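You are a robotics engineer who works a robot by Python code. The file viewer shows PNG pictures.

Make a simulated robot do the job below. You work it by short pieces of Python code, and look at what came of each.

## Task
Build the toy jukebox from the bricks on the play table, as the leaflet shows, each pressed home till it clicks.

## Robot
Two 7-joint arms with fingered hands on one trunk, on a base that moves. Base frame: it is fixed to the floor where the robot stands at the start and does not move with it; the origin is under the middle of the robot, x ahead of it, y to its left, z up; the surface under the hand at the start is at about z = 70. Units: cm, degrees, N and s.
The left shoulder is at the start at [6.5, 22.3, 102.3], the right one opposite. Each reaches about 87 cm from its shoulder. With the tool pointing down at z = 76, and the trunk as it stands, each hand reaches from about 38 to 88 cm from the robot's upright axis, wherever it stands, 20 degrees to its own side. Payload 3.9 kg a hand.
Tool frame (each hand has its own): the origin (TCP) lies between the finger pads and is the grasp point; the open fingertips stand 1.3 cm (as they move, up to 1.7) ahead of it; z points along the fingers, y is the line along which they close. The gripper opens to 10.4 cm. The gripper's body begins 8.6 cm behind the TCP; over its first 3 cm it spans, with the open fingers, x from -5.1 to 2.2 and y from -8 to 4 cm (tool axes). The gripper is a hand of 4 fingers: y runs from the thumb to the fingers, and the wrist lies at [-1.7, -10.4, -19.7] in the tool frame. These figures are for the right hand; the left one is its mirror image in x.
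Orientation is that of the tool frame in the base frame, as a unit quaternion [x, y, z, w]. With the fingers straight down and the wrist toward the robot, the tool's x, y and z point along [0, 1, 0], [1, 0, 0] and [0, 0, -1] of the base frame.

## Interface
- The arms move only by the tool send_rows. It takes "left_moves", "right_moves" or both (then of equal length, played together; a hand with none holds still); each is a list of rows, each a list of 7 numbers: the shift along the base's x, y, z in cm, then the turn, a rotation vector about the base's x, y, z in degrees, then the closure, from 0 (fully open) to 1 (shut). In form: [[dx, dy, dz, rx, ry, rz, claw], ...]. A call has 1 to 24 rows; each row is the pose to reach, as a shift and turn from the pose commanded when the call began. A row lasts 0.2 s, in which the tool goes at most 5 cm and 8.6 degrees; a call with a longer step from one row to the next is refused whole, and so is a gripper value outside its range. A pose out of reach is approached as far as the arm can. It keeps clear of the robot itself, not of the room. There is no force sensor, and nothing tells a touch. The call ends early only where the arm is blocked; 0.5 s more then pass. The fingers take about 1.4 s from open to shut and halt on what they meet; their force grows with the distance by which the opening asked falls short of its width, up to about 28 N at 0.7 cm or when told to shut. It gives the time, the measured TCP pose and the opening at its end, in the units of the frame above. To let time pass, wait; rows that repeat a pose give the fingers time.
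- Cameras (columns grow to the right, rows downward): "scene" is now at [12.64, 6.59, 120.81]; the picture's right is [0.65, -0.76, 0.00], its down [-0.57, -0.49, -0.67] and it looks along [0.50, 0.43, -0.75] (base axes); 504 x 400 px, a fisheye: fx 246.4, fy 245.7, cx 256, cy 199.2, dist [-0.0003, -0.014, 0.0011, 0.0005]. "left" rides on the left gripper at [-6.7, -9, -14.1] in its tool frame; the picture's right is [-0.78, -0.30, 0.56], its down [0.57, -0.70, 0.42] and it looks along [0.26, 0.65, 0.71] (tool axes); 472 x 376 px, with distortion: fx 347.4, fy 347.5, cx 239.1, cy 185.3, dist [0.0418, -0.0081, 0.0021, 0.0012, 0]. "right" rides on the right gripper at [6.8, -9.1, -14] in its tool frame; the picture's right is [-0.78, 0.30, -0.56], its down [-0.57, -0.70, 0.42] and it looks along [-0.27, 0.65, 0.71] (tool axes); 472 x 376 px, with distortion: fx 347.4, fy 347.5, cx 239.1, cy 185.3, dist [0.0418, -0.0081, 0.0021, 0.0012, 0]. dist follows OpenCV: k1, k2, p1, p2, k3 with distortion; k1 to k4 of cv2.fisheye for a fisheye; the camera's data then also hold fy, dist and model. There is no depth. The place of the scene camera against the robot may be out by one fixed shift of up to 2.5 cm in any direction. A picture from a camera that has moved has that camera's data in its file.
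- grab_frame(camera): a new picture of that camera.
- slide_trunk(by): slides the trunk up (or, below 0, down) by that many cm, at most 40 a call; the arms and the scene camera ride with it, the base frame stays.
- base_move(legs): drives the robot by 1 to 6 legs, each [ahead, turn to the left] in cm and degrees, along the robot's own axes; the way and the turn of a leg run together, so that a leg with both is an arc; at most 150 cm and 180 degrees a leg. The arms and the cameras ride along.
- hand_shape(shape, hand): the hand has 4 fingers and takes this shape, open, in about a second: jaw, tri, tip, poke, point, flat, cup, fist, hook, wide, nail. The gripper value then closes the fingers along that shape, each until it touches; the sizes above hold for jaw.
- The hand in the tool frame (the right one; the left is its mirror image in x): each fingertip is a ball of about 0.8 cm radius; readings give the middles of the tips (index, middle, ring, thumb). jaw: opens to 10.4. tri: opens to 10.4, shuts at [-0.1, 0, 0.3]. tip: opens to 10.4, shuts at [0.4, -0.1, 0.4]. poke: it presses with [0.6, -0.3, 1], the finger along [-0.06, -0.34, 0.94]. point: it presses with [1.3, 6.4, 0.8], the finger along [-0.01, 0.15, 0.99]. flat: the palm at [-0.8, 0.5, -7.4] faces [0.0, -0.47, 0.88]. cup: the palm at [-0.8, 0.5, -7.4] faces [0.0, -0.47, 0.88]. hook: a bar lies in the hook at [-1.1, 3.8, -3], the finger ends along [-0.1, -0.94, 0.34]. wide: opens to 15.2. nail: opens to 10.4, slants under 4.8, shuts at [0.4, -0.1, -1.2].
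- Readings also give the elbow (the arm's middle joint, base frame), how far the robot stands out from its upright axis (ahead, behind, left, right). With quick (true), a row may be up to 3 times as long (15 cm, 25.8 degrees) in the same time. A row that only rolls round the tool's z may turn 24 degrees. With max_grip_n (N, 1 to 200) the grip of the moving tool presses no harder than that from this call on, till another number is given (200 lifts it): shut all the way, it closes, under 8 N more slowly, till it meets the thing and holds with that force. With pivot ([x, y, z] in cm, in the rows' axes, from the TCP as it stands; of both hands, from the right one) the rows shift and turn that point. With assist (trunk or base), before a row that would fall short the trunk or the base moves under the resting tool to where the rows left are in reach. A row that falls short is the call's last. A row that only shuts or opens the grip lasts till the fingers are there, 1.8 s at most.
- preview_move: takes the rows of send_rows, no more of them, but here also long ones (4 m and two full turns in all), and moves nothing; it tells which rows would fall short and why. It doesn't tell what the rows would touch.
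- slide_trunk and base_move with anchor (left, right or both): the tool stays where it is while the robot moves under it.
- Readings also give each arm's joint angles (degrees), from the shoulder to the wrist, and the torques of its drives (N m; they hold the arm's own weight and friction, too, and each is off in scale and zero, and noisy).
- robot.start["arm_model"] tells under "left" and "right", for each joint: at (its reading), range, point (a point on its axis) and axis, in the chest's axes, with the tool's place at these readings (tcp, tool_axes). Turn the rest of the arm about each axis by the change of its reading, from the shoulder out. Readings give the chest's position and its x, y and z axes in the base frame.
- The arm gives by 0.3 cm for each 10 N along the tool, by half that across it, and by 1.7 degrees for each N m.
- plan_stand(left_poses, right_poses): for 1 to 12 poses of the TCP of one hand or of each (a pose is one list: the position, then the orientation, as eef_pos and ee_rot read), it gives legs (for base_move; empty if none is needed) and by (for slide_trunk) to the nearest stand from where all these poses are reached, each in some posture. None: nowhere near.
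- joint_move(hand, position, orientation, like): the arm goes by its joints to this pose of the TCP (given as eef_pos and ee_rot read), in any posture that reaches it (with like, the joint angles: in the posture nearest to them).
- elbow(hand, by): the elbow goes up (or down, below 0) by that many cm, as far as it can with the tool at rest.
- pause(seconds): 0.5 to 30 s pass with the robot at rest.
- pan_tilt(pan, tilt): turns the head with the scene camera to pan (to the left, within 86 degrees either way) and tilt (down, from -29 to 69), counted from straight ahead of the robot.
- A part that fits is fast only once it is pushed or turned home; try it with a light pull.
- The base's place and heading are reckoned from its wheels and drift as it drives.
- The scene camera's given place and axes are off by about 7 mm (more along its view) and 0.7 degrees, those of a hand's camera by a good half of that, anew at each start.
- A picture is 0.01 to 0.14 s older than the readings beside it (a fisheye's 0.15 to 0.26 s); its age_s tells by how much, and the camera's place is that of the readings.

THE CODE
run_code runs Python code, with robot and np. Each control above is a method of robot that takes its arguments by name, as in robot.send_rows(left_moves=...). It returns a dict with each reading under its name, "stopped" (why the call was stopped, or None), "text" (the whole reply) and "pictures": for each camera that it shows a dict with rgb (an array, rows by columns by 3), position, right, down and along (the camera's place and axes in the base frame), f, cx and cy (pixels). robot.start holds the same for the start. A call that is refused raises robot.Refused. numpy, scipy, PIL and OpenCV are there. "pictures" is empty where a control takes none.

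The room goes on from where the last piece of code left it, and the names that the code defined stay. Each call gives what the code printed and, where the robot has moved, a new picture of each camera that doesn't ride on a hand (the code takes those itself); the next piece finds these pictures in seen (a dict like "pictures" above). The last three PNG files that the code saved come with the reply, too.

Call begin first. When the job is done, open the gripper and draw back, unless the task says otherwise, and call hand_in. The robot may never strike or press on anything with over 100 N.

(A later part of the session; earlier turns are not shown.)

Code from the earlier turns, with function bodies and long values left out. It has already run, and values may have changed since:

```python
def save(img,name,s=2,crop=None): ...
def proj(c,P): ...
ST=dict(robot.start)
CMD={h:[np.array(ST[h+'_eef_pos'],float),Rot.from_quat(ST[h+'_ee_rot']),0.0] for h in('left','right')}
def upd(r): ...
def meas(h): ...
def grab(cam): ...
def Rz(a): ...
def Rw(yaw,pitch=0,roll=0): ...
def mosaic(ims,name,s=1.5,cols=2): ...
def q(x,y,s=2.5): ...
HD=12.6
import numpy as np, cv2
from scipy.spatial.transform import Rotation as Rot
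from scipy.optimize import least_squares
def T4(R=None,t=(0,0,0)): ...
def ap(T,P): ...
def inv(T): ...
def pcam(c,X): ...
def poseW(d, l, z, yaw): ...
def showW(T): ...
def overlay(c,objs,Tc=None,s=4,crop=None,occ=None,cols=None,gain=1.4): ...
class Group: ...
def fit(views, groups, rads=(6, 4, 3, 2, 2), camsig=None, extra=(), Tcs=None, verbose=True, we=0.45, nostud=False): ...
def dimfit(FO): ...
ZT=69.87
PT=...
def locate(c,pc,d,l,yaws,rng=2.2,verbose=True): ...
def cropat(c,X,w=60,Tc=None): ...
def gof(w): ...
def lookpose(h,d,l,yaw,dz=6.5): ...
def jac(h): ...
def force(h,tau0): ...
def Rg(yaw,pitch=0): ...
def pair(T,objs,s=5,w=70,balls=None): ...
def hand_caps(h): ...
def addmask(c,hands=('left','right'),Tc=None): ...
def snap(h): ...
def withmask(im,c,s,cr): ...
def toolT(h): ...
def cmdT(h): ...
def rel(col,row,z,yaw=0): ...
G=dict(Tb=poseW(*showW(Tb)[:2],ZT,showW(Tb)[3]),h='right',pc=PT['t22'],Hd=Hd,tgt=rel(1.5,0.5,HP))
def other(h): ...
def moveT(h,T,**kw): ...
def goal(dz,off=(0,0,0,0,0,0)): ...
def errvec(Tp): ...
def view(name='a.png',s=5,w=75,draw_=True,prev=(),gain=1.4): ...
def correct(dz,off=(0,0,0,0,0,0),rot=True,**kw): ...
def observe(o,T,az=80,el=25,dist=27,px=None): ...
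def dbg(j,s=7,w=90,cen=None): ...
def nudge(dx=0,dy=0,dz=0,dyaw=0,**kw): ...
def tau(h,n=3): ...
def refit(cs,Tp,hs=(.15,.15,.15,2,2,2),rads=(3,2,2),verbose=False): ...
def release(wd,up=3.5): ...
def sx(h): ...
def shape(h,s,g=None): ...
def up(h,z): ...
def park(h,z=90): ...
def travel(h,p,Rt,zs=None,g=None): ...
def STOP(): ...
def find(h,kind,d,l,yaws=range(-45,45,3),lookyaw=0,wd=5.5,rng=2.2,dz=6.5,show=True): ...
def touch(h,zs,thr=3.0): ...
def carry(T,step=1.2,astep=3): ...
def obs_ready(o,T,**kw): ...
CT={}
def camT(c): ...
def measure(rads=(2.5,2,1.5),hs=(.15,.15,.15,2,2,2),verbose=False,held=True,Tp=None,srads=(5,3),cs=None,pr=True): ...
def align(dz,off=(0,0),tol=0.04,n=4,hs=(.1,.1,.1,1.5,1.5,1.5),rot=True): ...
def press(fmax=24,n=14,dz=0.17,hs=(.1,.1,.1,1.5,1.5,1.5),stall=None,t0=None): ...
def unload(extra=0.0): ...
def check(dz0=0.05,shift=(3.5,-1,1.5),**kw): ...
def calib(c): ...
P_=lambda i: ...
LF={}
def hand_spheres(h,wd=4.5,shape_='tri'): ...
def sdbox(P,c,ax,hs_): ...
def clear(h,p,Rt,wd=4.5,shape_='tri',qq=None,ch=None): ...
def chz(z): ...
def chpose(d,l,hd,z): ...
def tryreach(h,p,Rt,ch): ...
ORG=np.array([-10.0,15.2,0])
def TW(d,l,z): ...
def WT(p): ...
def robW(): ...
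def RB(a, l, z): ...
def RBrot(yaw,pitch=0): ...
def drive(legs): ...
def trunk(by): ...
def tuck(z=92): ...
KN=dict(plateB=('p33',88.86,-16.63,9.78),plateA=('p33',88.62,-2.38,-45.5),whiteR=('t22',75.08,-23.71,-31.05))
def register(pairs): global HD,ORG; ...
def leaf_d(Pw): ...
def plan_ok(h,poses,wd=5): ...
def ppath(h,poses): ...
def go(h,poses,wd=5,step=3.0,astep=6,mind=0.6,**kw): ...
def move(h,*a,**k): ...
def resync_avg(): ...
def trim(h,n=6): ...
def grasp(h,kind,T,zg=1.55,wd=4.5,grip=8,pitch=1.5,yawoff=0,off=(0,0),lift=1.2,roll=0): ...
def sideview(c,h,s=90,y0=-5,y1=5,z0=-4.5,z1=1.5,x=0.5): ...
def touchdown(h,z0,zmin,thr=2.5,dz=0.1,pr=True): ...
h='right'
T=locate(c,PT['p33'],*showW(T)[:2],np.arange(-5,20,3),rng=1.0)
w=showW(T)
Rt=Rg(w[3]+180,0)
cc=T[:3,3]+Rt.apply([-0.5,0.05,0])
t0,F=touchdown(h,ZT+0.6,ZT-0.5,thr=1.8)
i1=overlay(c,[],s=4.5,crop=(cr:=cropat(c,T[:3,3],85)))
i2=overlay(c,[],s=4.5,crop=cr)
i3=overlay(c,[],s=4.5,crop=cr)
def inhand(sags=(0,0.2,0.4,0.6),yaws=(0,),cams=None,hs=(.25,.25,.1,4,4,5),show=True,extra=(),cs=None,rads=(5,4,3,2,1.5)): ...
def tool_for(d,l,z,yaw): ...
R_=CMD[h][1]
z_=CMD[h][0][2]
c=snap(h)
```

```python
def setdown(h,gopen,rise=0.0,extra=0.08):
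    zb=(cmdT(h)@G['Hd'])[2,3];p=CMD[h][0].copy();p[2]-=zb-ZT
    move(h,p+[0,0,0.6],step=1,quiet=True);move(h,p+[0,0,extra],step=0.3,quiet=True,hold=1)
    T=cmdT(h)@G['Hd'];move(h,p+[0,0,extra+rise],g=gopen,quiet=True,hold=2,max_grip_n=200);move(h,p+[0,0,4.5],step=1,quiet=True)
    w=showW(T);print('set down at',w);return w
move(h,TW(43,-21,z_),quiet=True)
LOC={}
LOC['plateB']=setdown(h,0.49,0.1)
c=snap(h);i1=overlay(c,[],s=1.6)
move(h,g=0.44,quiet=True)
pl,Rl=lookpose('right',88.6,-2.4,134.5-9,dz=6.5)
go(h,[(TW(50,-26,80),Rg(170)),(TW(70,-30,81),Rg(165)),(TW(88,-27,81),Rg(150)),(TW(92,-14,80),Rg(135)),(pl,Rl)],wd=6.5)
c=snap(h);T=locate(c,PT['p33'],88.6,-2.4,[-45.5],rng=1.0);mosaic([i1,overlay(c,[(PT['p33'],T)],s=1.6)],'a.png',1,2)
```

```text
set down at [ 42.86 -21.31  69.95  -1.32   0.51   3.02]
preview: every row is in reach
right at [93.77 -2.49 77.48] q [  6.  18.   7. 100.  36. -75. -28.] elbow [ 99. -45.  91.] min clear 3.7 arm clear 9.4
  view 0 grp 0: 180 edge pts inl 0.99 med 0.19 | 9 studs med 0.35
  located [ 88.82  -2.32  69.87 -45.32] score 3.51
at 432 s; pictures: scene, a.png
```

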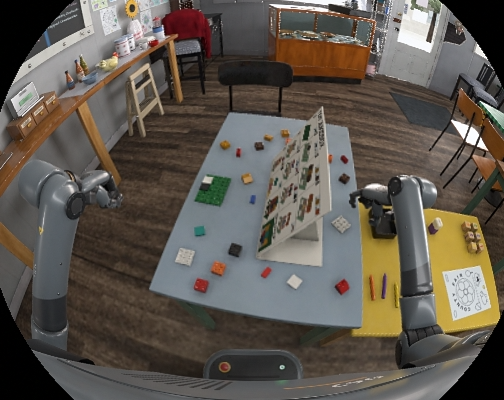

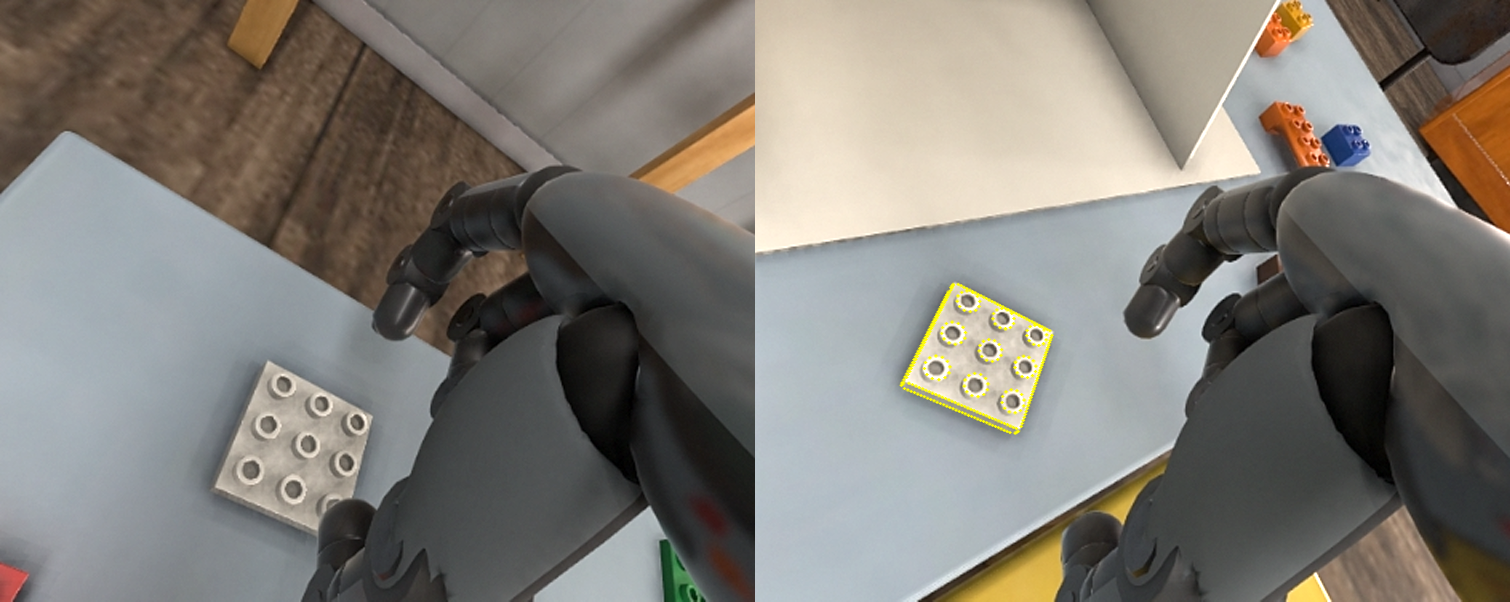

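```python
def nailgrasp(h,kind,T,yawoff,g0,skew=7,z0=0.6,grip=5,lift=1.6,thr=1.8):
    s=sx(h);w=showW(T);Rt=Rg(w[3]+yawoff-skew*s,0);cc=T[:3,3]+Rt.apply([-0.45*s,0.08,0]);cc[2]=ZT
    print('clear',np.round(clear(h,cc+[0,0,1.0],Rt,5)[:2],1));assert ppath(h,[(cc+[0,0,4],Rt),(cc+[0,0,-0.3],Rt)])
    assert move(h,cc+[0,0,4],Rt,g=g0,quiet=True,step=2,max_grip_n=200);move(h,cc+[0,0,2.8],quiet=True);move(h,cc+[0,0,1.8],quiet=True);trim(h,4)
    t0,F=touchdown(h,ZT+z0,ZT-0.8,thr=thr)
    G['Hd']=inv(toolT(h))@T;G['h']=h;G['pc']=PT[kind]
    move(h,g=1,quiet=True,hold=6,max_grip_n=grip);print('closed',ST[h+'_opening'],'z %.2f'%(meas(h)[0][2]-ZT),force(h,t0).round(1))
    move(h,CMD[h][0]+[0,0,lift],step=0.8,quiet=True,hold=1);print('lifted',ST[h+'_opening'],ST[h+'_fingertips'][0],ST[h+'_fingertips'][3])
nailgrasp('right','p33',T,180,0.515,z0=0.4)
inhand(sags=(0.15,0.3),yaws=(-3,2))
```

```text
clear [2.1 1. ]
preview: every row is in reach
touch ['0.30/0.36/0.4', '0.20/0.39/0.2', '0.10/0.05/-1.3', '0.00/0.09/-0.2', '-0.10/-0.05/1.1', '-0.20/-0.08/-1.3', '-0.30/-0.07/-3.6']
closed 4.22 z -0.17 [ 0.1  0.8 -3.3]
lifted 4.08 [1.07, 2.68, -1.13] [0.06, -2.9, -1.34]
  start 0.15 -3 score 166 [ 0.43 -0.    0.23] [-43.74   1.98   7.54]
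  start 0.3 -3 score 165 [0.42 0.03 0.28] [-43.66   1.66   7.37]
  start 0.3 2 score 165 [0.42 0.03 0.28] [-43.65   1.65   7.36]
at 444 s; pictures: scene, h.png
```

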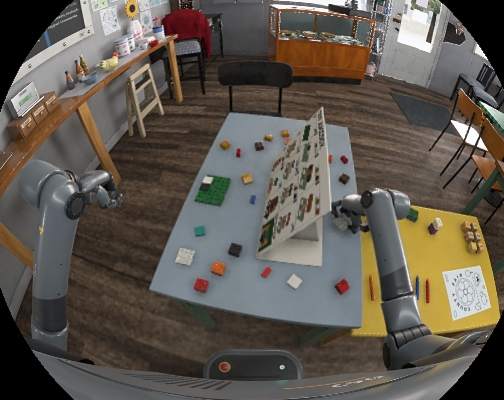

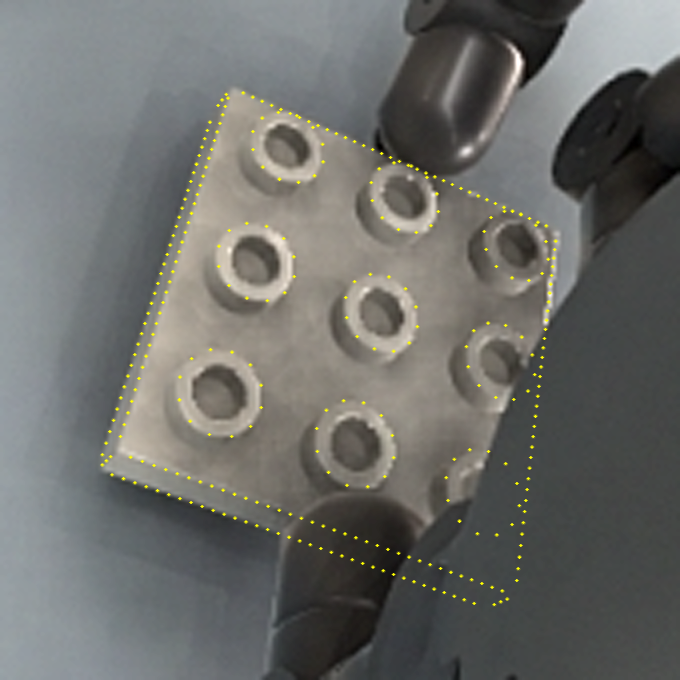

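```python
h='right';move(h,CMD[h][0]+[0,0,3.0],step=0.8,quiet=True);z_=CMD[h][0][2]
go(h,[(TW(89,-15,z_),Rg(145)),(TW(87,-28,z_),Rg(160)),(TW(70,-30,z_),Rg(150)),(TW(56,-26,z_),Rg(120)),(TW(52,-14,z_),Rg(90)),(TW(53,-7,z_),Rg(81))],wd=6.5,step=1.6,astep=3);print(ST['right_opening'])
inhand(sags=(0,),show=False)
LOC['plateA']=setdown(h,0.49,0.1,extra=0.15)
c=snap(h);i1=overlay(c,[],s=1.6)
pl,Rl=lookpose('right',75.1,-23.7,149-9,dz=6.5)
go(h,[(TW(52,-14,78),Rg(100)),(TW(58,-27,79),Rg(130)),(TW(72,-29,79),Rg(140)),(pl+Rz(HD).apply([0,-2,0]),Rl)],wd=6.5)
c=snap(h);T=locate(c,PT['t22'],75.08,-23.7,[-31],rng=1.0);mosaic([i1,overlay(c,[(PT['t22'],T)],s=1.6)],'a.png',1,2)
```

```text
Traceback (most recent call last):
  File "code77", line 3, in <module>
    go(h,[(TW(89,-15,z_),Rg(145)),(TW(87,-28,z_),Rg(160)),(TW(70,-30,z_),Rg(150)),(TW(56,-26,z_),Rg(120)),(TW(52,-14,z_),Rg(90)),(TW(53,-7,z_),Rg(81))],wd=6.5,step=1.6,astep=3);print(ST['right_opening'])
    ~~^^^^^^^^^^^^^^^^^^^^^^^^^^^^^^^^^^^^^^^^^^^^^^^^^^^^^^^^^^^^^^^^^^^^^^^^^^^^^^^^^^^^^^^^^^^^^^^^^^^^^^^^^^^^^^^^^^^^^^^^^^^^^^^^^^^^^^^^^^^^^^^^^^^^^^^^^^^^^^^^^^^^^^^^^^
  File "code65", line 12, in go
    assert m>mind,('clearance',m);assert ppath(h,poses)
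           ^^^^^^
AssertionError: ('clearance', np.float64(0.5182129222443108))
at 445 s; pictures: scene
```

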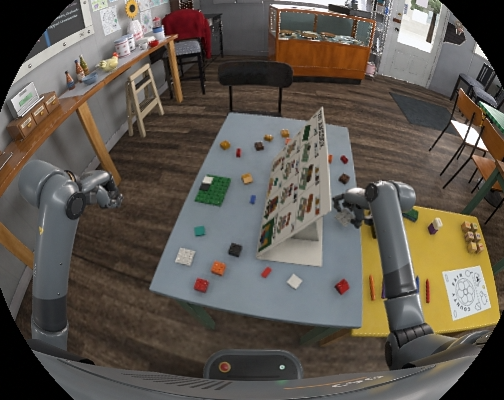

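```python
go(h,[(TW(91,-4,z_),Rg(125)),(TW(91,-17,z_),Rg(135)),(TW(87,-28,z_),Rg(160)),(TW(70,-30,z_),Rg(150)),(TW(56,-26,z_),Rg(120)),(TW(52,-14,z_),Rg(90)),(TW(53,-7,z_),Rg(81))],wd=6.5,step=1.6,astep=3);print(ST['right_opening'])
inhand(sags=(0,),show=False)
LOC['plateA']=setdown(h,0.49,0.1,extra=0.15)
c=snap(h);i1=overlay(c,[],s=1.6)
pl,Rl=lookpose('right',75.1,-23.7,149-9,dz=6.5)
go(h,[(TW(52,-14,78),Rg(100)),(TW(58,-27,79),Rg(130)),(TW(72,-29,79),Rg(140)),(pl+Rz(HD).apply([0,-2,0]),Rl)],wd=6.5)
c=snap(h);T=locate(c,PT['t22'],75.08,-23.7,[-31],rng=1.0);mosaic([i1,overlay(c,[(PT['t22'],T)],s=1.6)],'a.png',1,2)
```

```text
preview: every row is in reach
right at [52.95 -6.9  74.41] q [ 35.  -2. -56.  66.  -8. -80.  83.] elbow [ 82. -35.  96.] min clear 3.2 arm clear 6.2
4.05
  start 0 0 score 181 [ 0.43 -0.    0.32] [-90.45   1.36   9.07]
set down at [ 52.58  -6.94  70.02 -90.48   1.2    8.95]
preview: every row is in reach
right at [ 79.97 -24.64  77.46] q [  5.  80. -59. 137.  12. -34.  44.] elbow [118. -45. 111.] min clear 2.4 arm clear 3.5
  view 0 grp 0: 123 edge pts inl 0.94 med 0.17 | 0 studs med 0.00
  located [ 74.97 -23.61  69.87 -31.07] score 3.34
at 469 s; pictures: scene, a.png
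```

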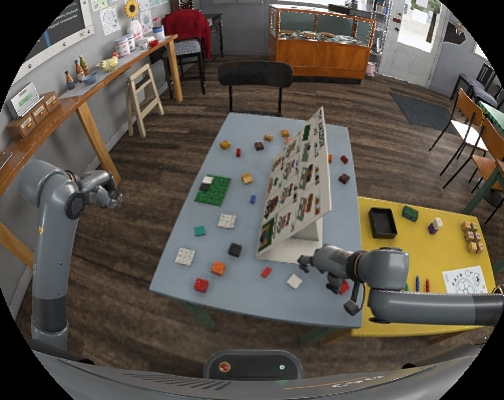

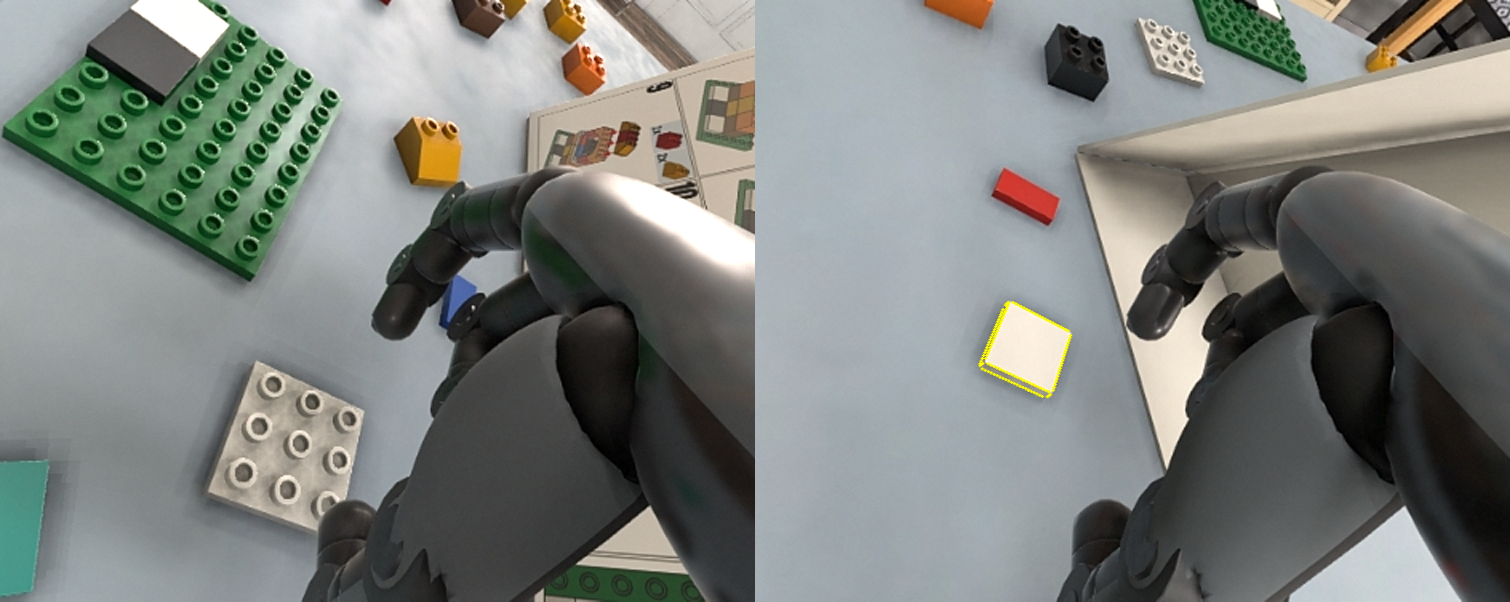

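```python
nailgrasp('right','t22',T,180,gof(4.2),skew=12,z0=0.3)
inhand(sags=(0.1,0.3),yaws=(-3,2))
```

```text
clear [ 0.6 10. ]
preview: every row is in reach
touch ['0.20/0.20/-1.8', '0.10/0.09/-2.0']
closed 2.42 z 0.17 [-1.4  1.4 -3.8]
lifted 2.4 [0.86, 1.88, -1.07] [-0.01, -2.29, -1.15]
  start 0.1 2 score 90 [ 0.41 -0.19  0.25] [-32.85  -0.12   0.47]
  start 0.3 -3 score 90 [ 0.38 -0.14  0.34] [-32.76  -0.78   0.78]
  start 0.3 2 score 90 [ 0.38 -0.14  0.34] [-32.72  -0.81   0.77]
at 480 s; pictures: scene, h.png
```

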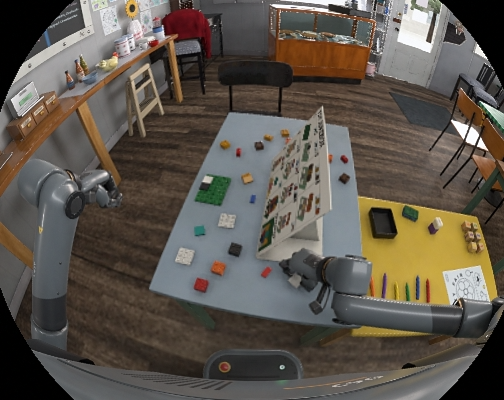

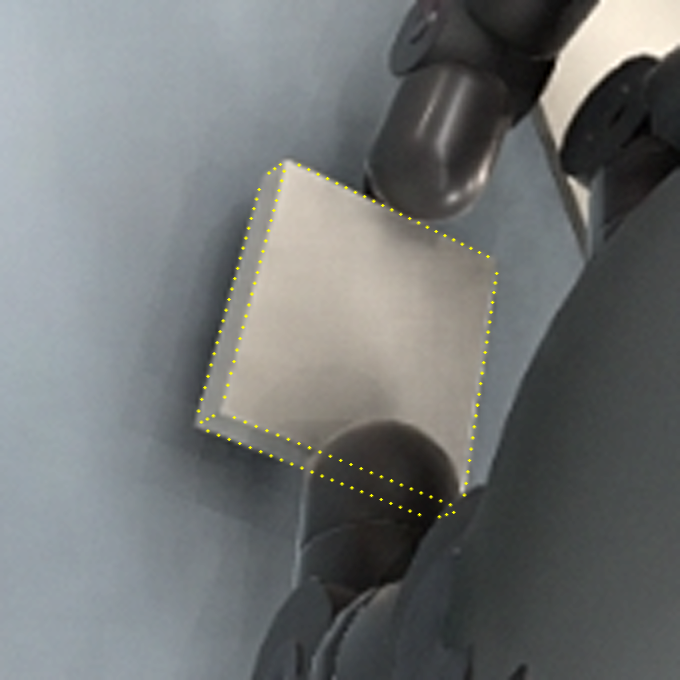

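```python
move(h,TW(75.5,-26,CMD[h][0][2]+0.6),step=0.8,quiet=True);move(h,CMD[h][0]+[0,0,2.2],step=0.8,quiet=True);z_=CMD[h][0][2]
go(h,[(TW(70,-29,z_),Rg(145)),(TW(55,-28,z_),Rg(160)),(TW(42.3,-28.5,z_),Rg(170))],wd=5,step=1.6,astep=3);print(ST['right_opening'])
LOC['whiteR']=setdown(h,gof(4.2),0.0,extra=0.08)
c=snap(h);save(overlay(c,[],s=1.6),'a.png',1)
```

```text
preview: every row is in reach
right at [ 42.22 -28.43  74.47] q [ 41.  11. -80.  93.  28. -52.  23.] elbow [ 87. -32.  97.] min clear 3.1 arm clear 7.4
2.37
set down at [ 42.42 -28.94  69.95  -0.05  -0.21   0.65]
at 492 s; pictures: scene, a.png
```

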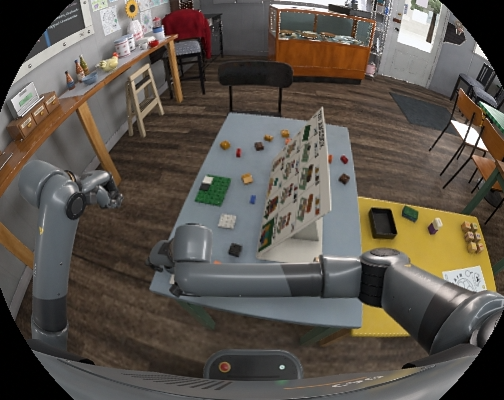

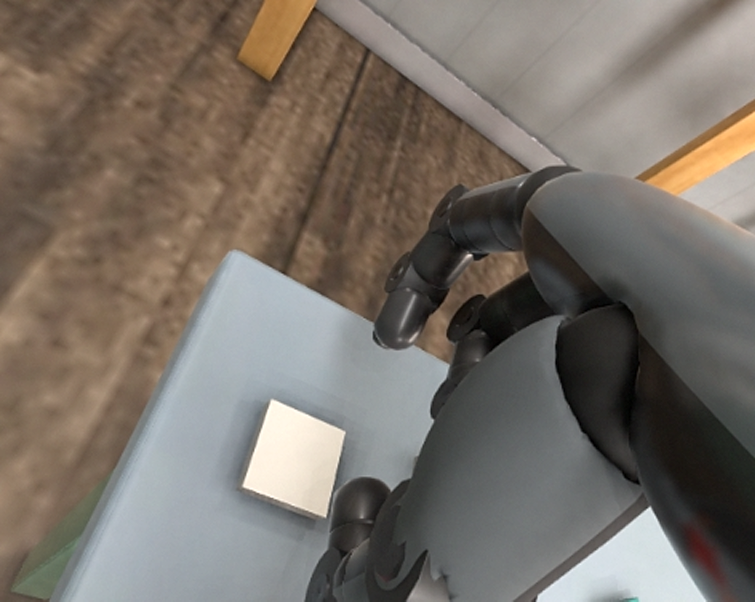

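```python
for hh in('right','left'):
  for nm,y,wd in[('nail across',-27.7-17*sx(hh),2.6),('tri across',-27.7,2.8),('nail along',62.3-12*sx(hh),4.2),('nail across far',152.3-17*sx(hh),2.6),('nail along far',-117.7-12*sx(hh),4.2),('nail along far',242.3-12*sx(hh),4.2)]:
    z=1.55 if 'tri' in nm else 0.0
    S=hand_spheres(hh,wd);S[:34,2]-=(1.55-z)*(S[:34,2]>-3);P=TW(66.93,-22,ZT+z)+Rg(y).apply(S[:,:3]);d=leaf_d(WT(P))-S[:,3]
    print(hh,nm,round(y),'clear %.1f'%d.min(),d.argmin(),len(S))
```

```text
right nail across -45 clear 0.2 22 47
right tri across -28 clear 1.3 19 47
right nail along 50 clear -1.0 8 47
right nail across far 135 clear -1.1 27 47
right nail along far -130 clear -3.9 40 47
right nail along far 230 clear -3.9 40 47
left nail across -11 clear -1.0 33 47
left tri across -28 clear -0.6 33 47
left nail along 74 clear -1.6 16 47
left nail across far 169 clear 1.4 1 47
left nail along far -106 clear -3.5 37 47
left nail along far 254 clear -3.5 37 47
at 492 s; pictures: none, as the robot has not moved
```

```python
go('right',[(TW(48,-30,88),Rg(150)),(TW(58,-27,100),Rg(110))],wd=5)
for y in(-36,-50,-60): print(y,[clear('left',TW(91.26,18.3,ZT+1.7),Rw(HD+y,0,r),5.0)[0].round(1) for r in(0,8,-8)])
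picks=[(91.26,18.3,-52),(92.24,29.73,-57.5),(92.24,29.73,32.5-20),(82.11,29.35,-99.9)]
drops=[(46,19,0),(46,19,-90),(56,19,0),(48,42,0),(52,48,0),(48,42,-30)]
for st in[(10,20,-20,104),(10,20,-30,108),(10,25,-20,108),(8,15,-30,104),(12,25,-15,112),(12,20,-25,112)]:
    ch=chpose(*st);out=[]
    for d,l,y in picks+drops:
        p,Rt=TW(d,l,ZT+1.7),Rg(y);b=tryreach('left',p,Rt,ch)
        out.append('-' if not b else '%d/%.0f'%(b[1],clear('left',p,Rt,qq=b[0],ch=ch)[0]))
    print(st,out[:4],out[4:])
```

```text
preview: every row is in reach
right at [ 57.97 -26.99  99.94] q [  54.   27.  -66.  140.   27. -115.   87.] elbow [ 93. -26. 105.] min clear 18.3 arm clear 11.4
-36 [np.float64(-1.0), np.float64(-2.8), np.float64(0.8)]
-50 [np.float64(0.4), np.float64(-0.4), np.float64(1.5)]
-60 [np.float64(1.0), np.float64(0.0), np.float64(2.4)]
(10, 20, -20, 104) ['40/0', '29/9', '48/1', '29/1'] ['3/11', '2/13', '11/2', '-', '2/23', '2/17']
(10, 20, -30, 108) ['54/0', '45/9', '51/1', '41/1'] ['3/11', '2/13', '11/2', '-', '7/23', '3/17']
(10, 25, -20, 108) ['-', '-', '49/1', '34/1'] ['14/11', '5/13', '21/2', '-', '2/23', '2/17']
(8, 15, -30, 104) ['52/0', '30/9', '50/1', '31/1'] ['-', '6/13', '5/2', '-', '-', '-']
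(12, 25, -15, 112) ['-', '-', '41/1', '34/1'] ['20/11', '12/13', '26/2', '3/19', '6/23', '5/17']
(12, 20, -25, 112) ['49/0', '41/9', '55/1', '37/1'] ['9/11', '6/13', '17/2', '2/19', '11/23', '11/17']
at 496 s; pictures: scene
```

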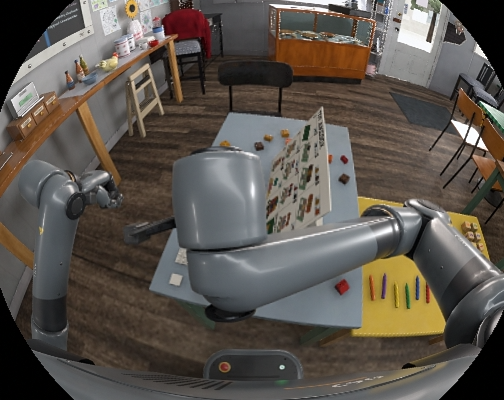

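```python
move('right',CMD['right'][0]+[0,0,-6],quiet=True)
trunk(18)
move('right',RB(48,-20,110),RBrot(0));move('left',RB(48,24,110),RBrot(0))
w=robW();r=drive([[0,-w[2]]])
if not r['stopped']:
    w=robW();r=drive([[-(w[0]-36),0],[0,-20],[-40,0]])
upd(robot.pause(seconds=0.6));s1=grab('scene');save(s1['rgb'],'a.png',1.6)
```

```text
trunk None 136.17
right at [ 81.32 -12.03 110.1 ] err [-0.02  0.03  0.1 ] rot err [-0.18  0.31  0.18] open 4.22 q [ 16.  68. -34. 140.  30. -77.  65.] t 501.2
left at [ 37.98 -19.46 110.09] err [ 0.07 -0.11  0.09] rot err [-0.11 -0.02  0.07] open 0.0 q [  1.  31. -12. 136.  16. -92.  30.] t 502.4
drive None [ 69.78 -62.45  -0.77] [55.0, 23.5, 43.9, 55.2] []
drive None [ -2.42 -48.03 -20.87] [55.0, 23.9, 43.8, 55.2] []
at 514 s; pictures: scene, a.png
```

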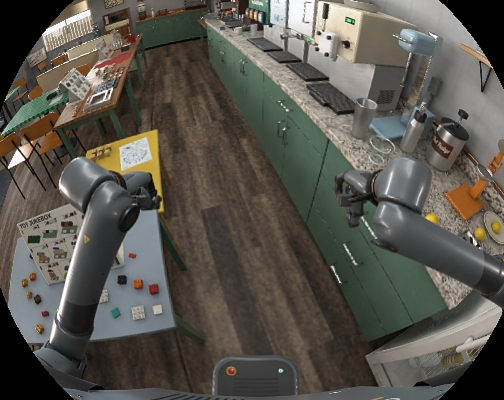

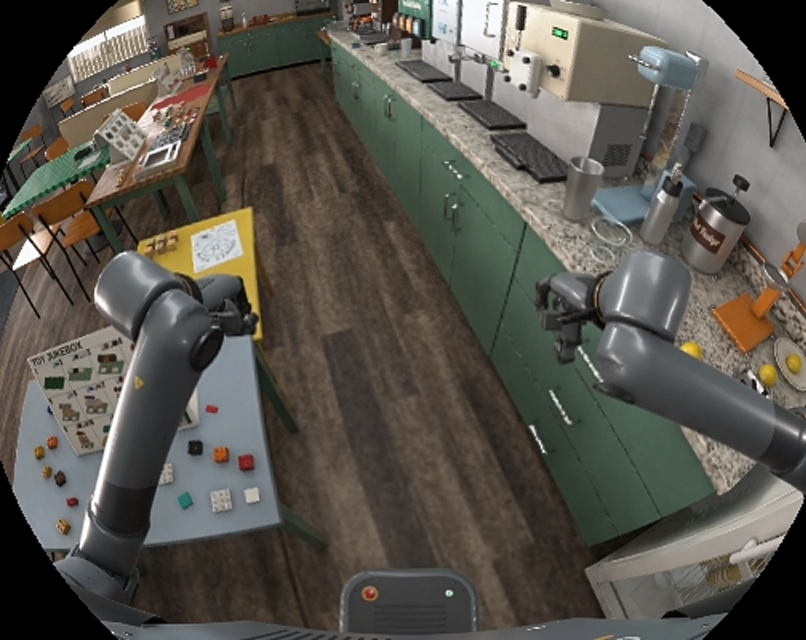

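```python
w=robW();r=drive([[0,90-w[2]],[74,0]])
if not r['stopped']:
    w=robW();r=drive([[0,-28-w[2]]])
upd(robot.pause(seconds=0.6));s1=grab('scene')
c=calib(s1);im=overlay(s1,[],s=3,gain=1)
pts=[TW(*LF[k]) for k in('TL','BL','TR','BR')]+[TW(37,57,ZT),TW(96,56,ZT),TW(35.3,-34,ZT),TW(68.9,36,71),TW(66.5,42.3,71),TW(43,-21.3,70.5)]
for u in proj(c,pts): cv2.circle(im,(int(u[0]*3+1),int(u[1]*3+1)),4,(255,0,255),1)
save(im,'a.png',1)
```

```text
drive None [-4.75 26.44 91.43] [55.1, 23.7, 43.8, 55.2] []
drive None [ -4.85  26.62 -29.47] [54.9, 24.2, 43.8, 55.3] []
at 528 s; pictures: scene, a.png
```

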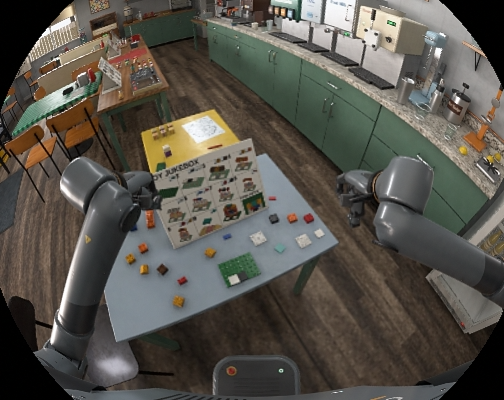

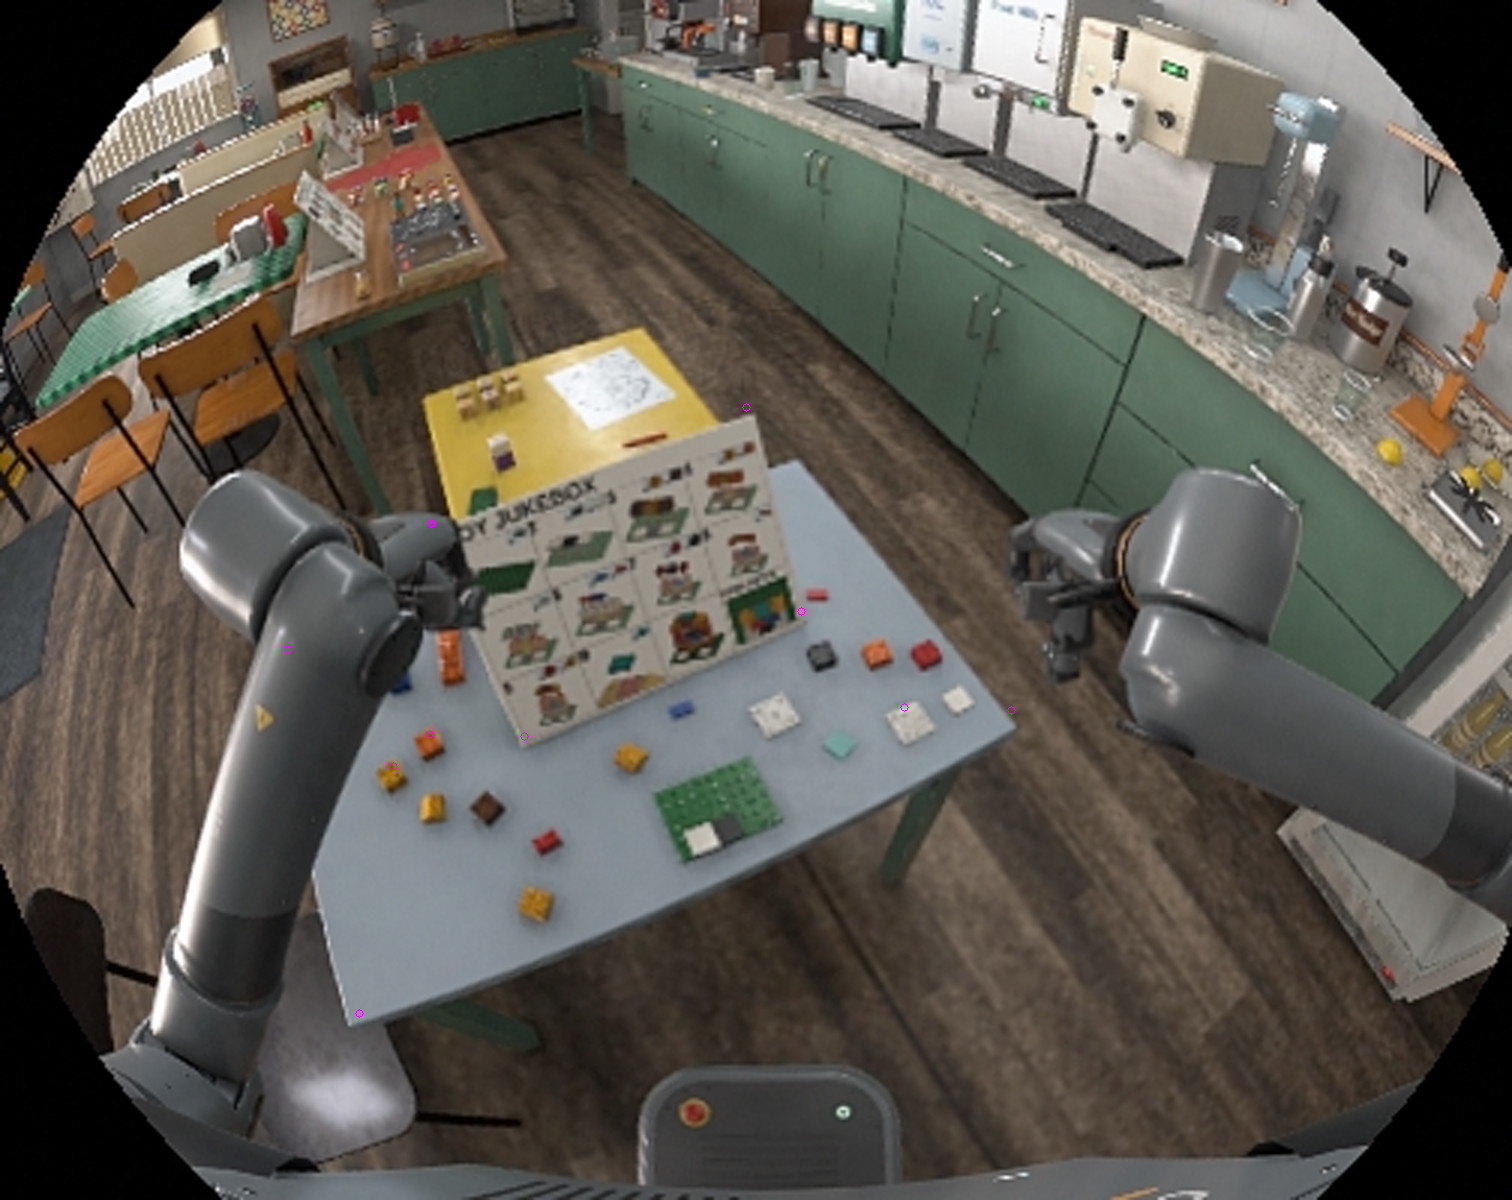

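```python
def register_scene(c,known,px):
    global ORG,HD
    Tb_w=showW(G['Tb']);known=np.array(known,float);Ti=inv(camT(c))
    s=least_squares(lambda x:(pcam(c,ap(Ti,ORG+[x[0],x[1],0]+Rz(HD+x[2]).apply(known)))-px).ravel(),np.zeros(3))
    ORG=ORG+[s.x[0],s.x[1],0];HD+=s.x[2];G['Tb']=poseW(Tb_w[0],Tb_w[1],ZT,Tb_w[3]);print('scene reg',s.x,'max px',np.abs(s.fun).max().round(1),'robot',robW())
register_scene(s1,[LF['BL'],LF['TR'],LF['BR'],(68.9,36,71),(66.5,42.3,71),(66.93,-22,70.4),(42.4,-28.9,70.4)],np.array([q(521,747,3),q(753,416,3),q(806,622,3),q(429,744,3),q(391,777,3),q(817,595,3),q(958,700,3)]))
w=robW();drive([[(12-w[0])/np.cos(np.radians(w[2])),0]])
move('left',TW(62,44,110),Rg(-40));move('right',RB(48,-22,112),RBrot(0))
trunk(-20)
shape('left','tri',gof(5))
go('left',[(TW(72,42,88),Rg(-50))])
c=snap('left')
KN.update(brown2=('b22',91.26,18.3,-36.1),red12=('b12',92.24,29.73,32.53),arch=('arch',82.11,29.35,80.09))
objs=[]
for n in('brown2','red12','arch'):
    k,d,l,y=KN[n];T=locate(c,PT[k],d,l,np.arange(y-6,y+6.1,3),rng=2.5);objs.append((PT[k],T))
save(overlay(c,objs,s=2.5),'a.png',1)
```

```text
scene reg [-2.04  0.87 -0.69] max px 1.0 robot [ -3.38  25.26 -28.68]
drive None [ 12.26  16.44 -28.58] [55.1, 24.3, 43.8, 55.2] []
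left at [ 61.72  44.02 110.07] err [-0.27 -0.04  0.07] rot err [-0.2  -0.12  0.15] open 0.0 q [ -18.   15.   50.  139.   57. -102.  -28.] t 532.5
right at [ 43.47 -25.9  112.27] err [-0.38 -0.14  0.27] rot err [ 0.16 -0.02 -0.05] open 4.22 q [ 11.  73. -26. 142.  36. -75.  63.] t 533.1
trunk None 116.32
preview: every row is in reach
left at [72.03 41.99 87.87] q [ -9.  30.  39. 118.  59. -95. -33.] elbow [35. 48. 92.] min clear 11.6 arm clear 11.6
  view 0 grp 0: 89 edge pts inl 1.00 med 0.09 | 2 studs med 0.30
  located [ 91.81  18.71  69.87 -36.5 ] score 3.41
  view 0 grp 0: 1 edge pts inl 1.00 med 0.02 | 0 studs med 0.00
  located [89.77 31.27 69.87 26.66] score 1.05
  view 0 grp 0: 201 edge pts inl 0.80 med 0.27 | 11 studs med 0.13
  located [82.72 29.75 69.87 80.1 ] score 2.84
at 540 s; pictures: scene, a.png
```

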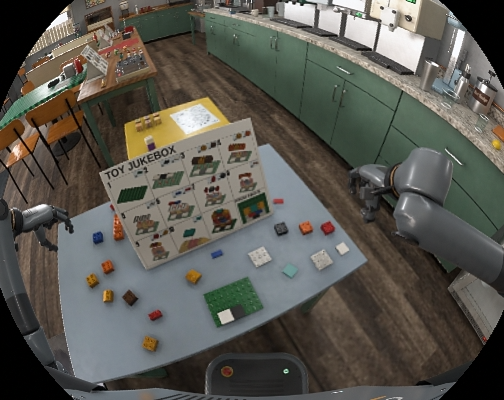

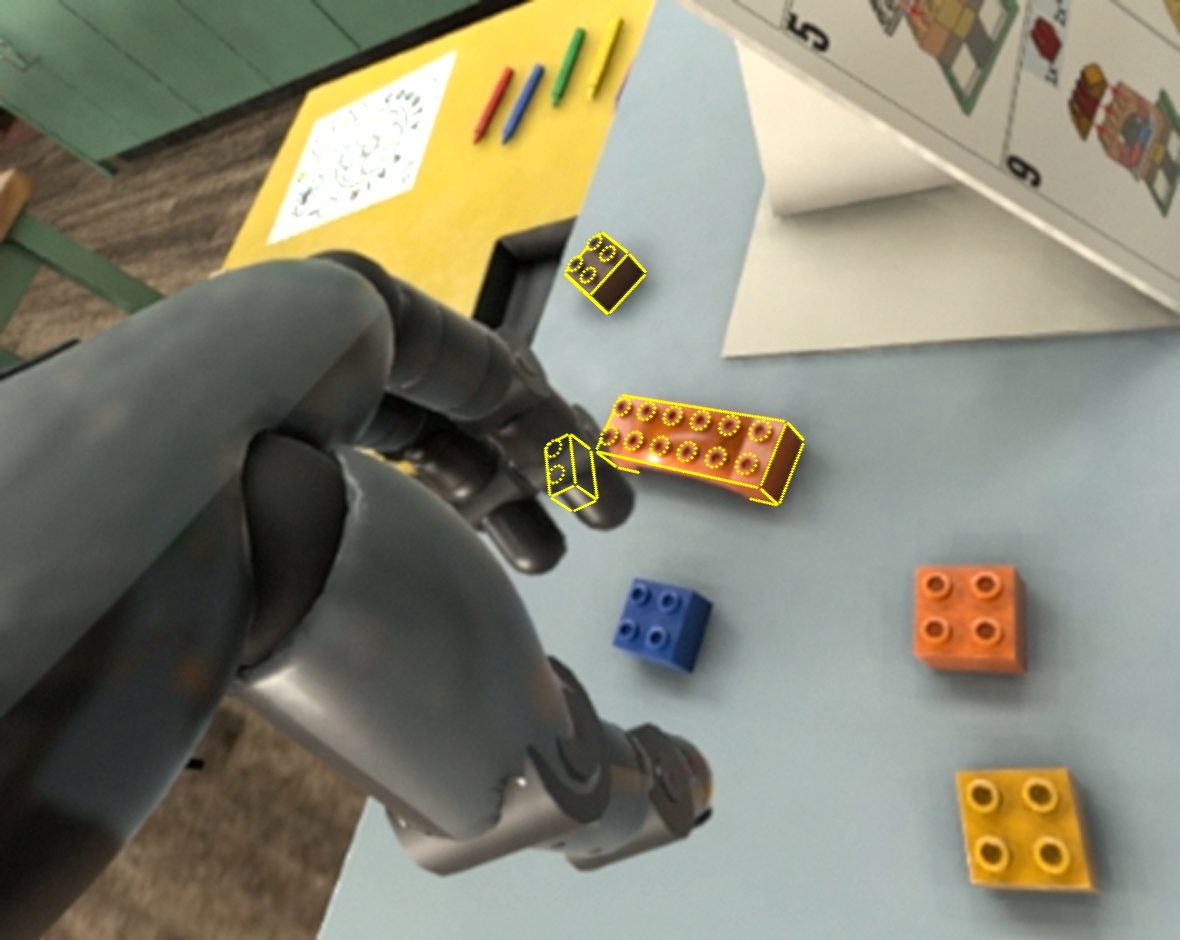

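```python
register([(objs[0][1],KN['brown2'][1:]),(objs[2][1],KN['arch'][1:])])
h='left';pl,Rl=lookpose(h,82.1,29.35,-99.9,dz=6.5)
go(h,[(TW(80,40,84),Rg(-80)),(pl,Rl)],wd=5)
c=snap(h);T=locate(c,PT['arch'],82.1,29.35,[80.1],rng=1.0);save(overlay(c,[(PT['arch'],T)],s=2.2),'a.png',1)
for d,l,y in[(48,43,0),(48,43,-30),(52,47,-20),(52,47,0)]:
    ppath(h,[(TW(82.1,29.35,72),Rg(-99.9)),(TW(82,31,77),Rg(-99.9)),(TW(72,42,77),Rg(-70)),(TW(58,45,77),Rg(y-10)),(TW(d,l,77),Rg(y)),(TW(d,l,72),Rg(y))])
```

```text
registered [-10.96  14.43   0.  ] 12.586175999101892 robot [ 11.69  15.78 -28.39]
preview: every row is in reach
left at [86.55 31.7  77.2 ] q [ 45.  43.   3.  31.  68. -92. -98.] elbow [ 56.  37. 105.] min clear 7.5 arm clear 7.5
  view 0 grp 0: 230 edge pts inl 0.72 med 0.39 | 12 studs med 0.12
  located [82.06 29.31 69.87 80.09] score 3.24
preview: left hand would fall short: row 5 (row 5: joint 1, 4 at its end (1 is at the shoulder); short by 2.6 cm and 2.0 degrees; another posture of the arm reaches the last pose; with assist the robot looks for a place from which the rows are in reach)
preview: every row is in reach
preview: every row is in reach
preview: every row is in reach
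at 543 s; pictures: scene, a.png
```

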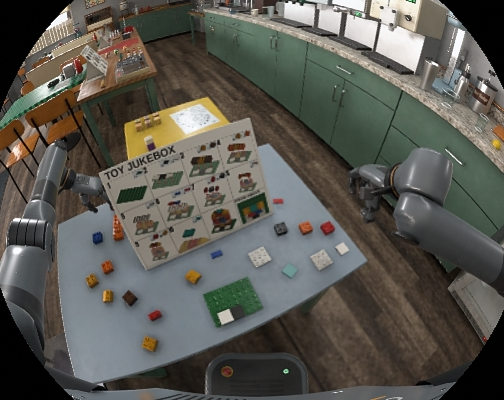

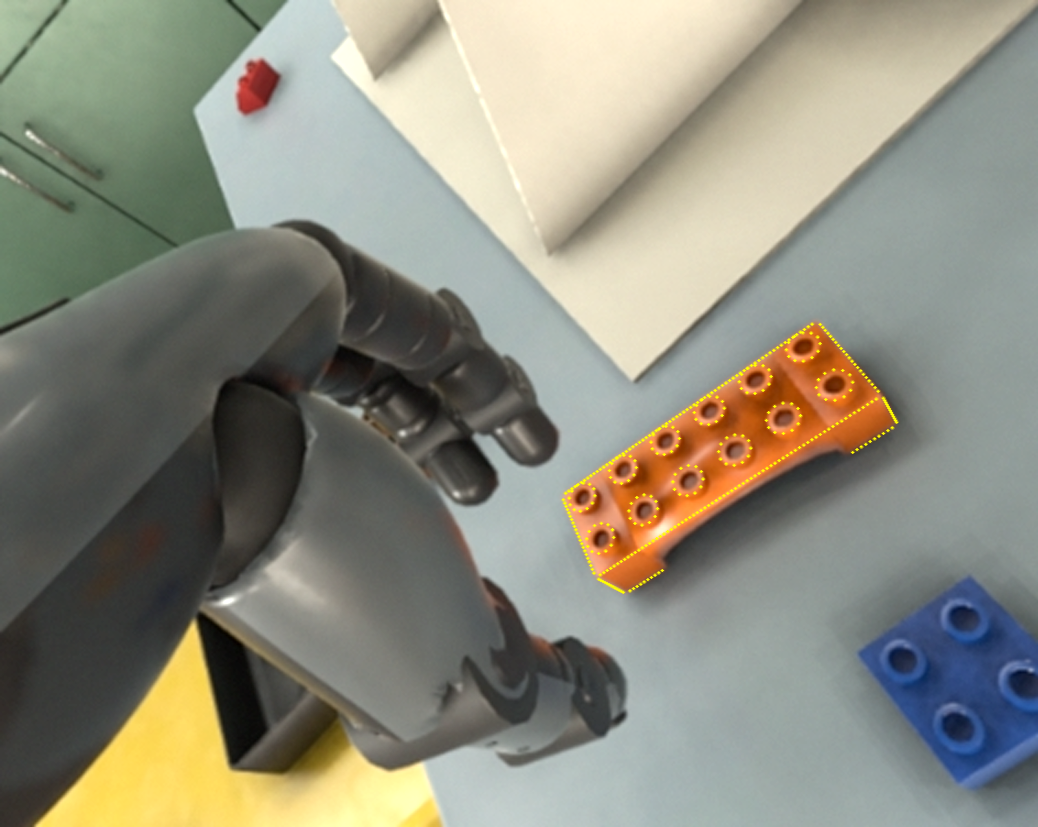

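```python
grasp('left','arch',T,zg=1.87,wd=4.4,grip=10,pitch=0,yawoff=-180)
inhand(sags=(-0.15,0.1),yaws=(0,))
```

```text
trim [ 0.01  0.   -0.1 ] down: z 2.01 F [ 0.1 -0.2  0.6]
closed 2.72 [[-0.9, 1.92, 0.4], [1.1, 2.05, 0.43], [3.02, -0.71, -6.16], [0.02, -2.32, 0.28]]
lifted 2.72 [[-0.9, 1.92, 0.4], [1.1, 2.05, 0.43], [3.0, -0.5, -6.33], [0.02, -2.32, 0.28]]
  start 0.1 0 score 116 [ 0.02 -0.05  2.  ] [82.93 -0.5   0.46]
  start -0.15 0 score 105 [ 0.01 -0.12  1.81] [83.16 -2.09 -0.67]
at 550 s; pictures: scene, h.png
```

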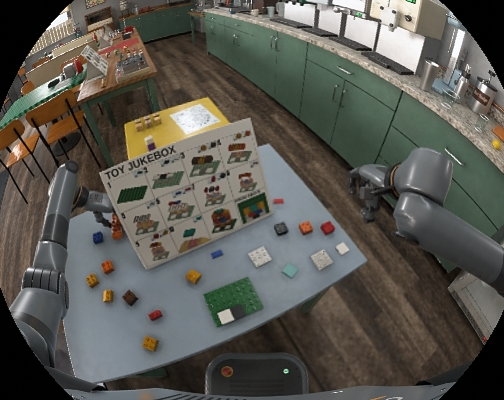

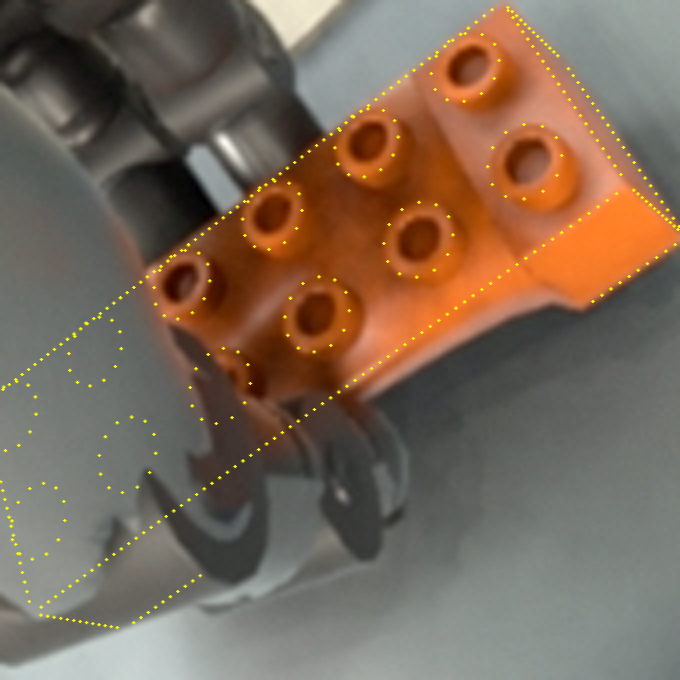

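```python
move(h,CMD[h][0]+[0,0,2.8],step=1,quiet=True);z_=CMD[h][0][2]
go(h,[(TW(80,36,z_),Rg(-95)),(TW(72,42,z_),Rg(-70)),(TW(58,45,z_),Rg(-15)),(TW(51.5,45.5,z_),Rg(-3))],wd=4,step=2,astep=4);print(ST['left_opening'])
LOC['arch']=setdown(h,gof(4.6),0.0,extra=0.05)
pl,Rl=lookpose(h,92.24,29.73,-57.5,dz=6.5)
go(h,[(TW(60,45,80),Rg(-15)),(TW(78,42,80),Rg(-50)),(pl,Rl)],wd=5)
c=snap(h);T=locate(c,PT['b12'],92.24,29.73,[29,32.5,36],rng=1.0);save(overlay(c,[(PT['b12'],T)],s=2),'a.png',1)
```

```text
preview: every row is in reach
left at [51.43 45.5  75.77] q [-58.   1.  19. 141.  24. -53.  -0.] elbow [ 7. 42. 98.] min clear 5.1 arm clear 21.2
2.72
set down at [ 51.45  45.53  69.92 179.96  -0.7    0.74]
preview: every row is in reach
left at [93.84 34.35 77.43] q [ 45.  47.  -4.  28.  73. -66. -65.] elbow [ 56.  38. 106.] min clear 12.7 arm clear 12.5
  view 0 grp 0: 95 edge pts inl 0.98 med 0.16 | 2 studs med 0.23
  located [92.16 29.67 69.87 32.38] score 3.07
at 568 s; pictures: scene, a.png
```

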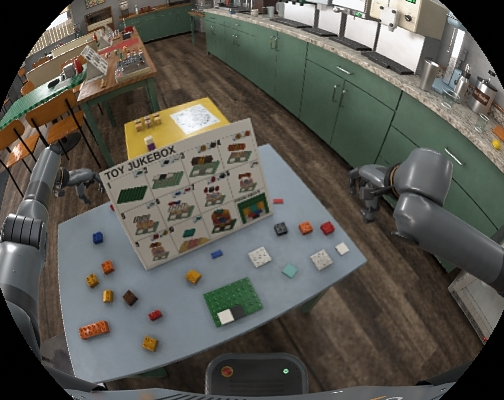

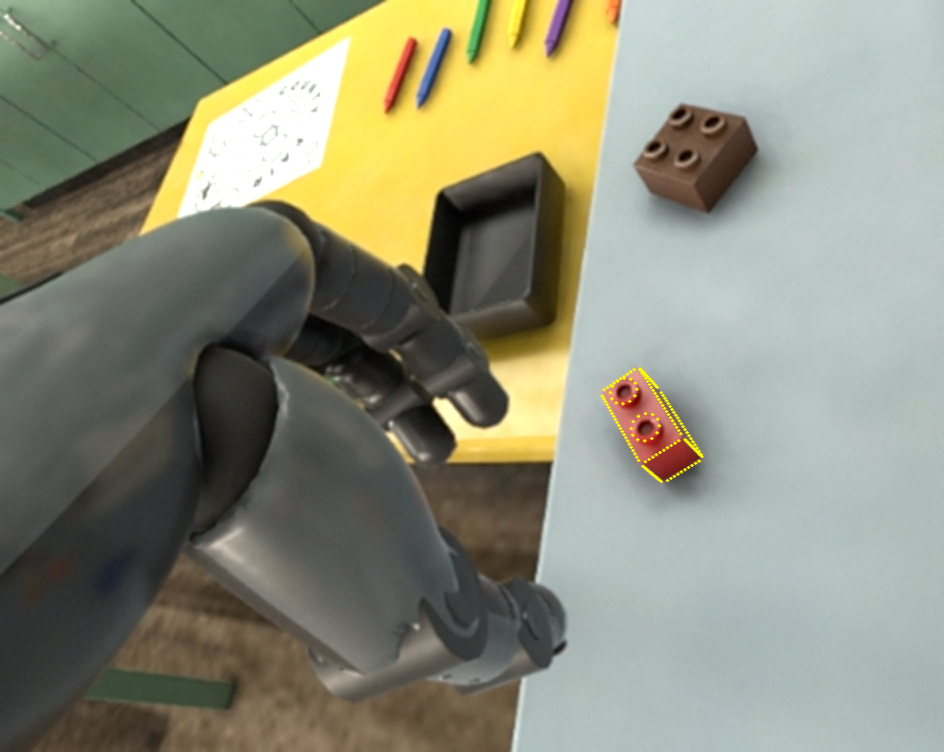

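```python
grasp('left','b12',T,zg=1.65,wd=4.4,grip=6,pitch=0,yawoff=-90,off=(-0.05,0))
inhand(sags=(-0.1,0.1),yaws=(-3,3))
```

```text
trim [-0.09 -0.04  0.05] down: z 1.69 F [ 0.3 -0.7 -0.3]
closed 2.53 [[-0.95, 2.16, 0.47], [1.19, 1.52, 0.24], [2.96, -0.76, -6.14], [-0.03, -2.27, 0.2]]
lifted 2.53 [[-0.95, 2.16, 0.47], [1.19, 1.52, 0.24], [3.04, -0.58, -6.16], [-0.03, -2.27, 0.2]]
  start 0.1 -3 score 72 [-0.08  0.08  1.78] [26.72  1.02  0.79]
  start 0.1 3 score 72 [-0.08  0.07  1.78] [26.79  1.01  0.82]
  start -0.1 3 score 70 [-0.14 -0.03  1.62] [27.18  1.25  0.89]
at 575 s; pictures: scene, h.png
```

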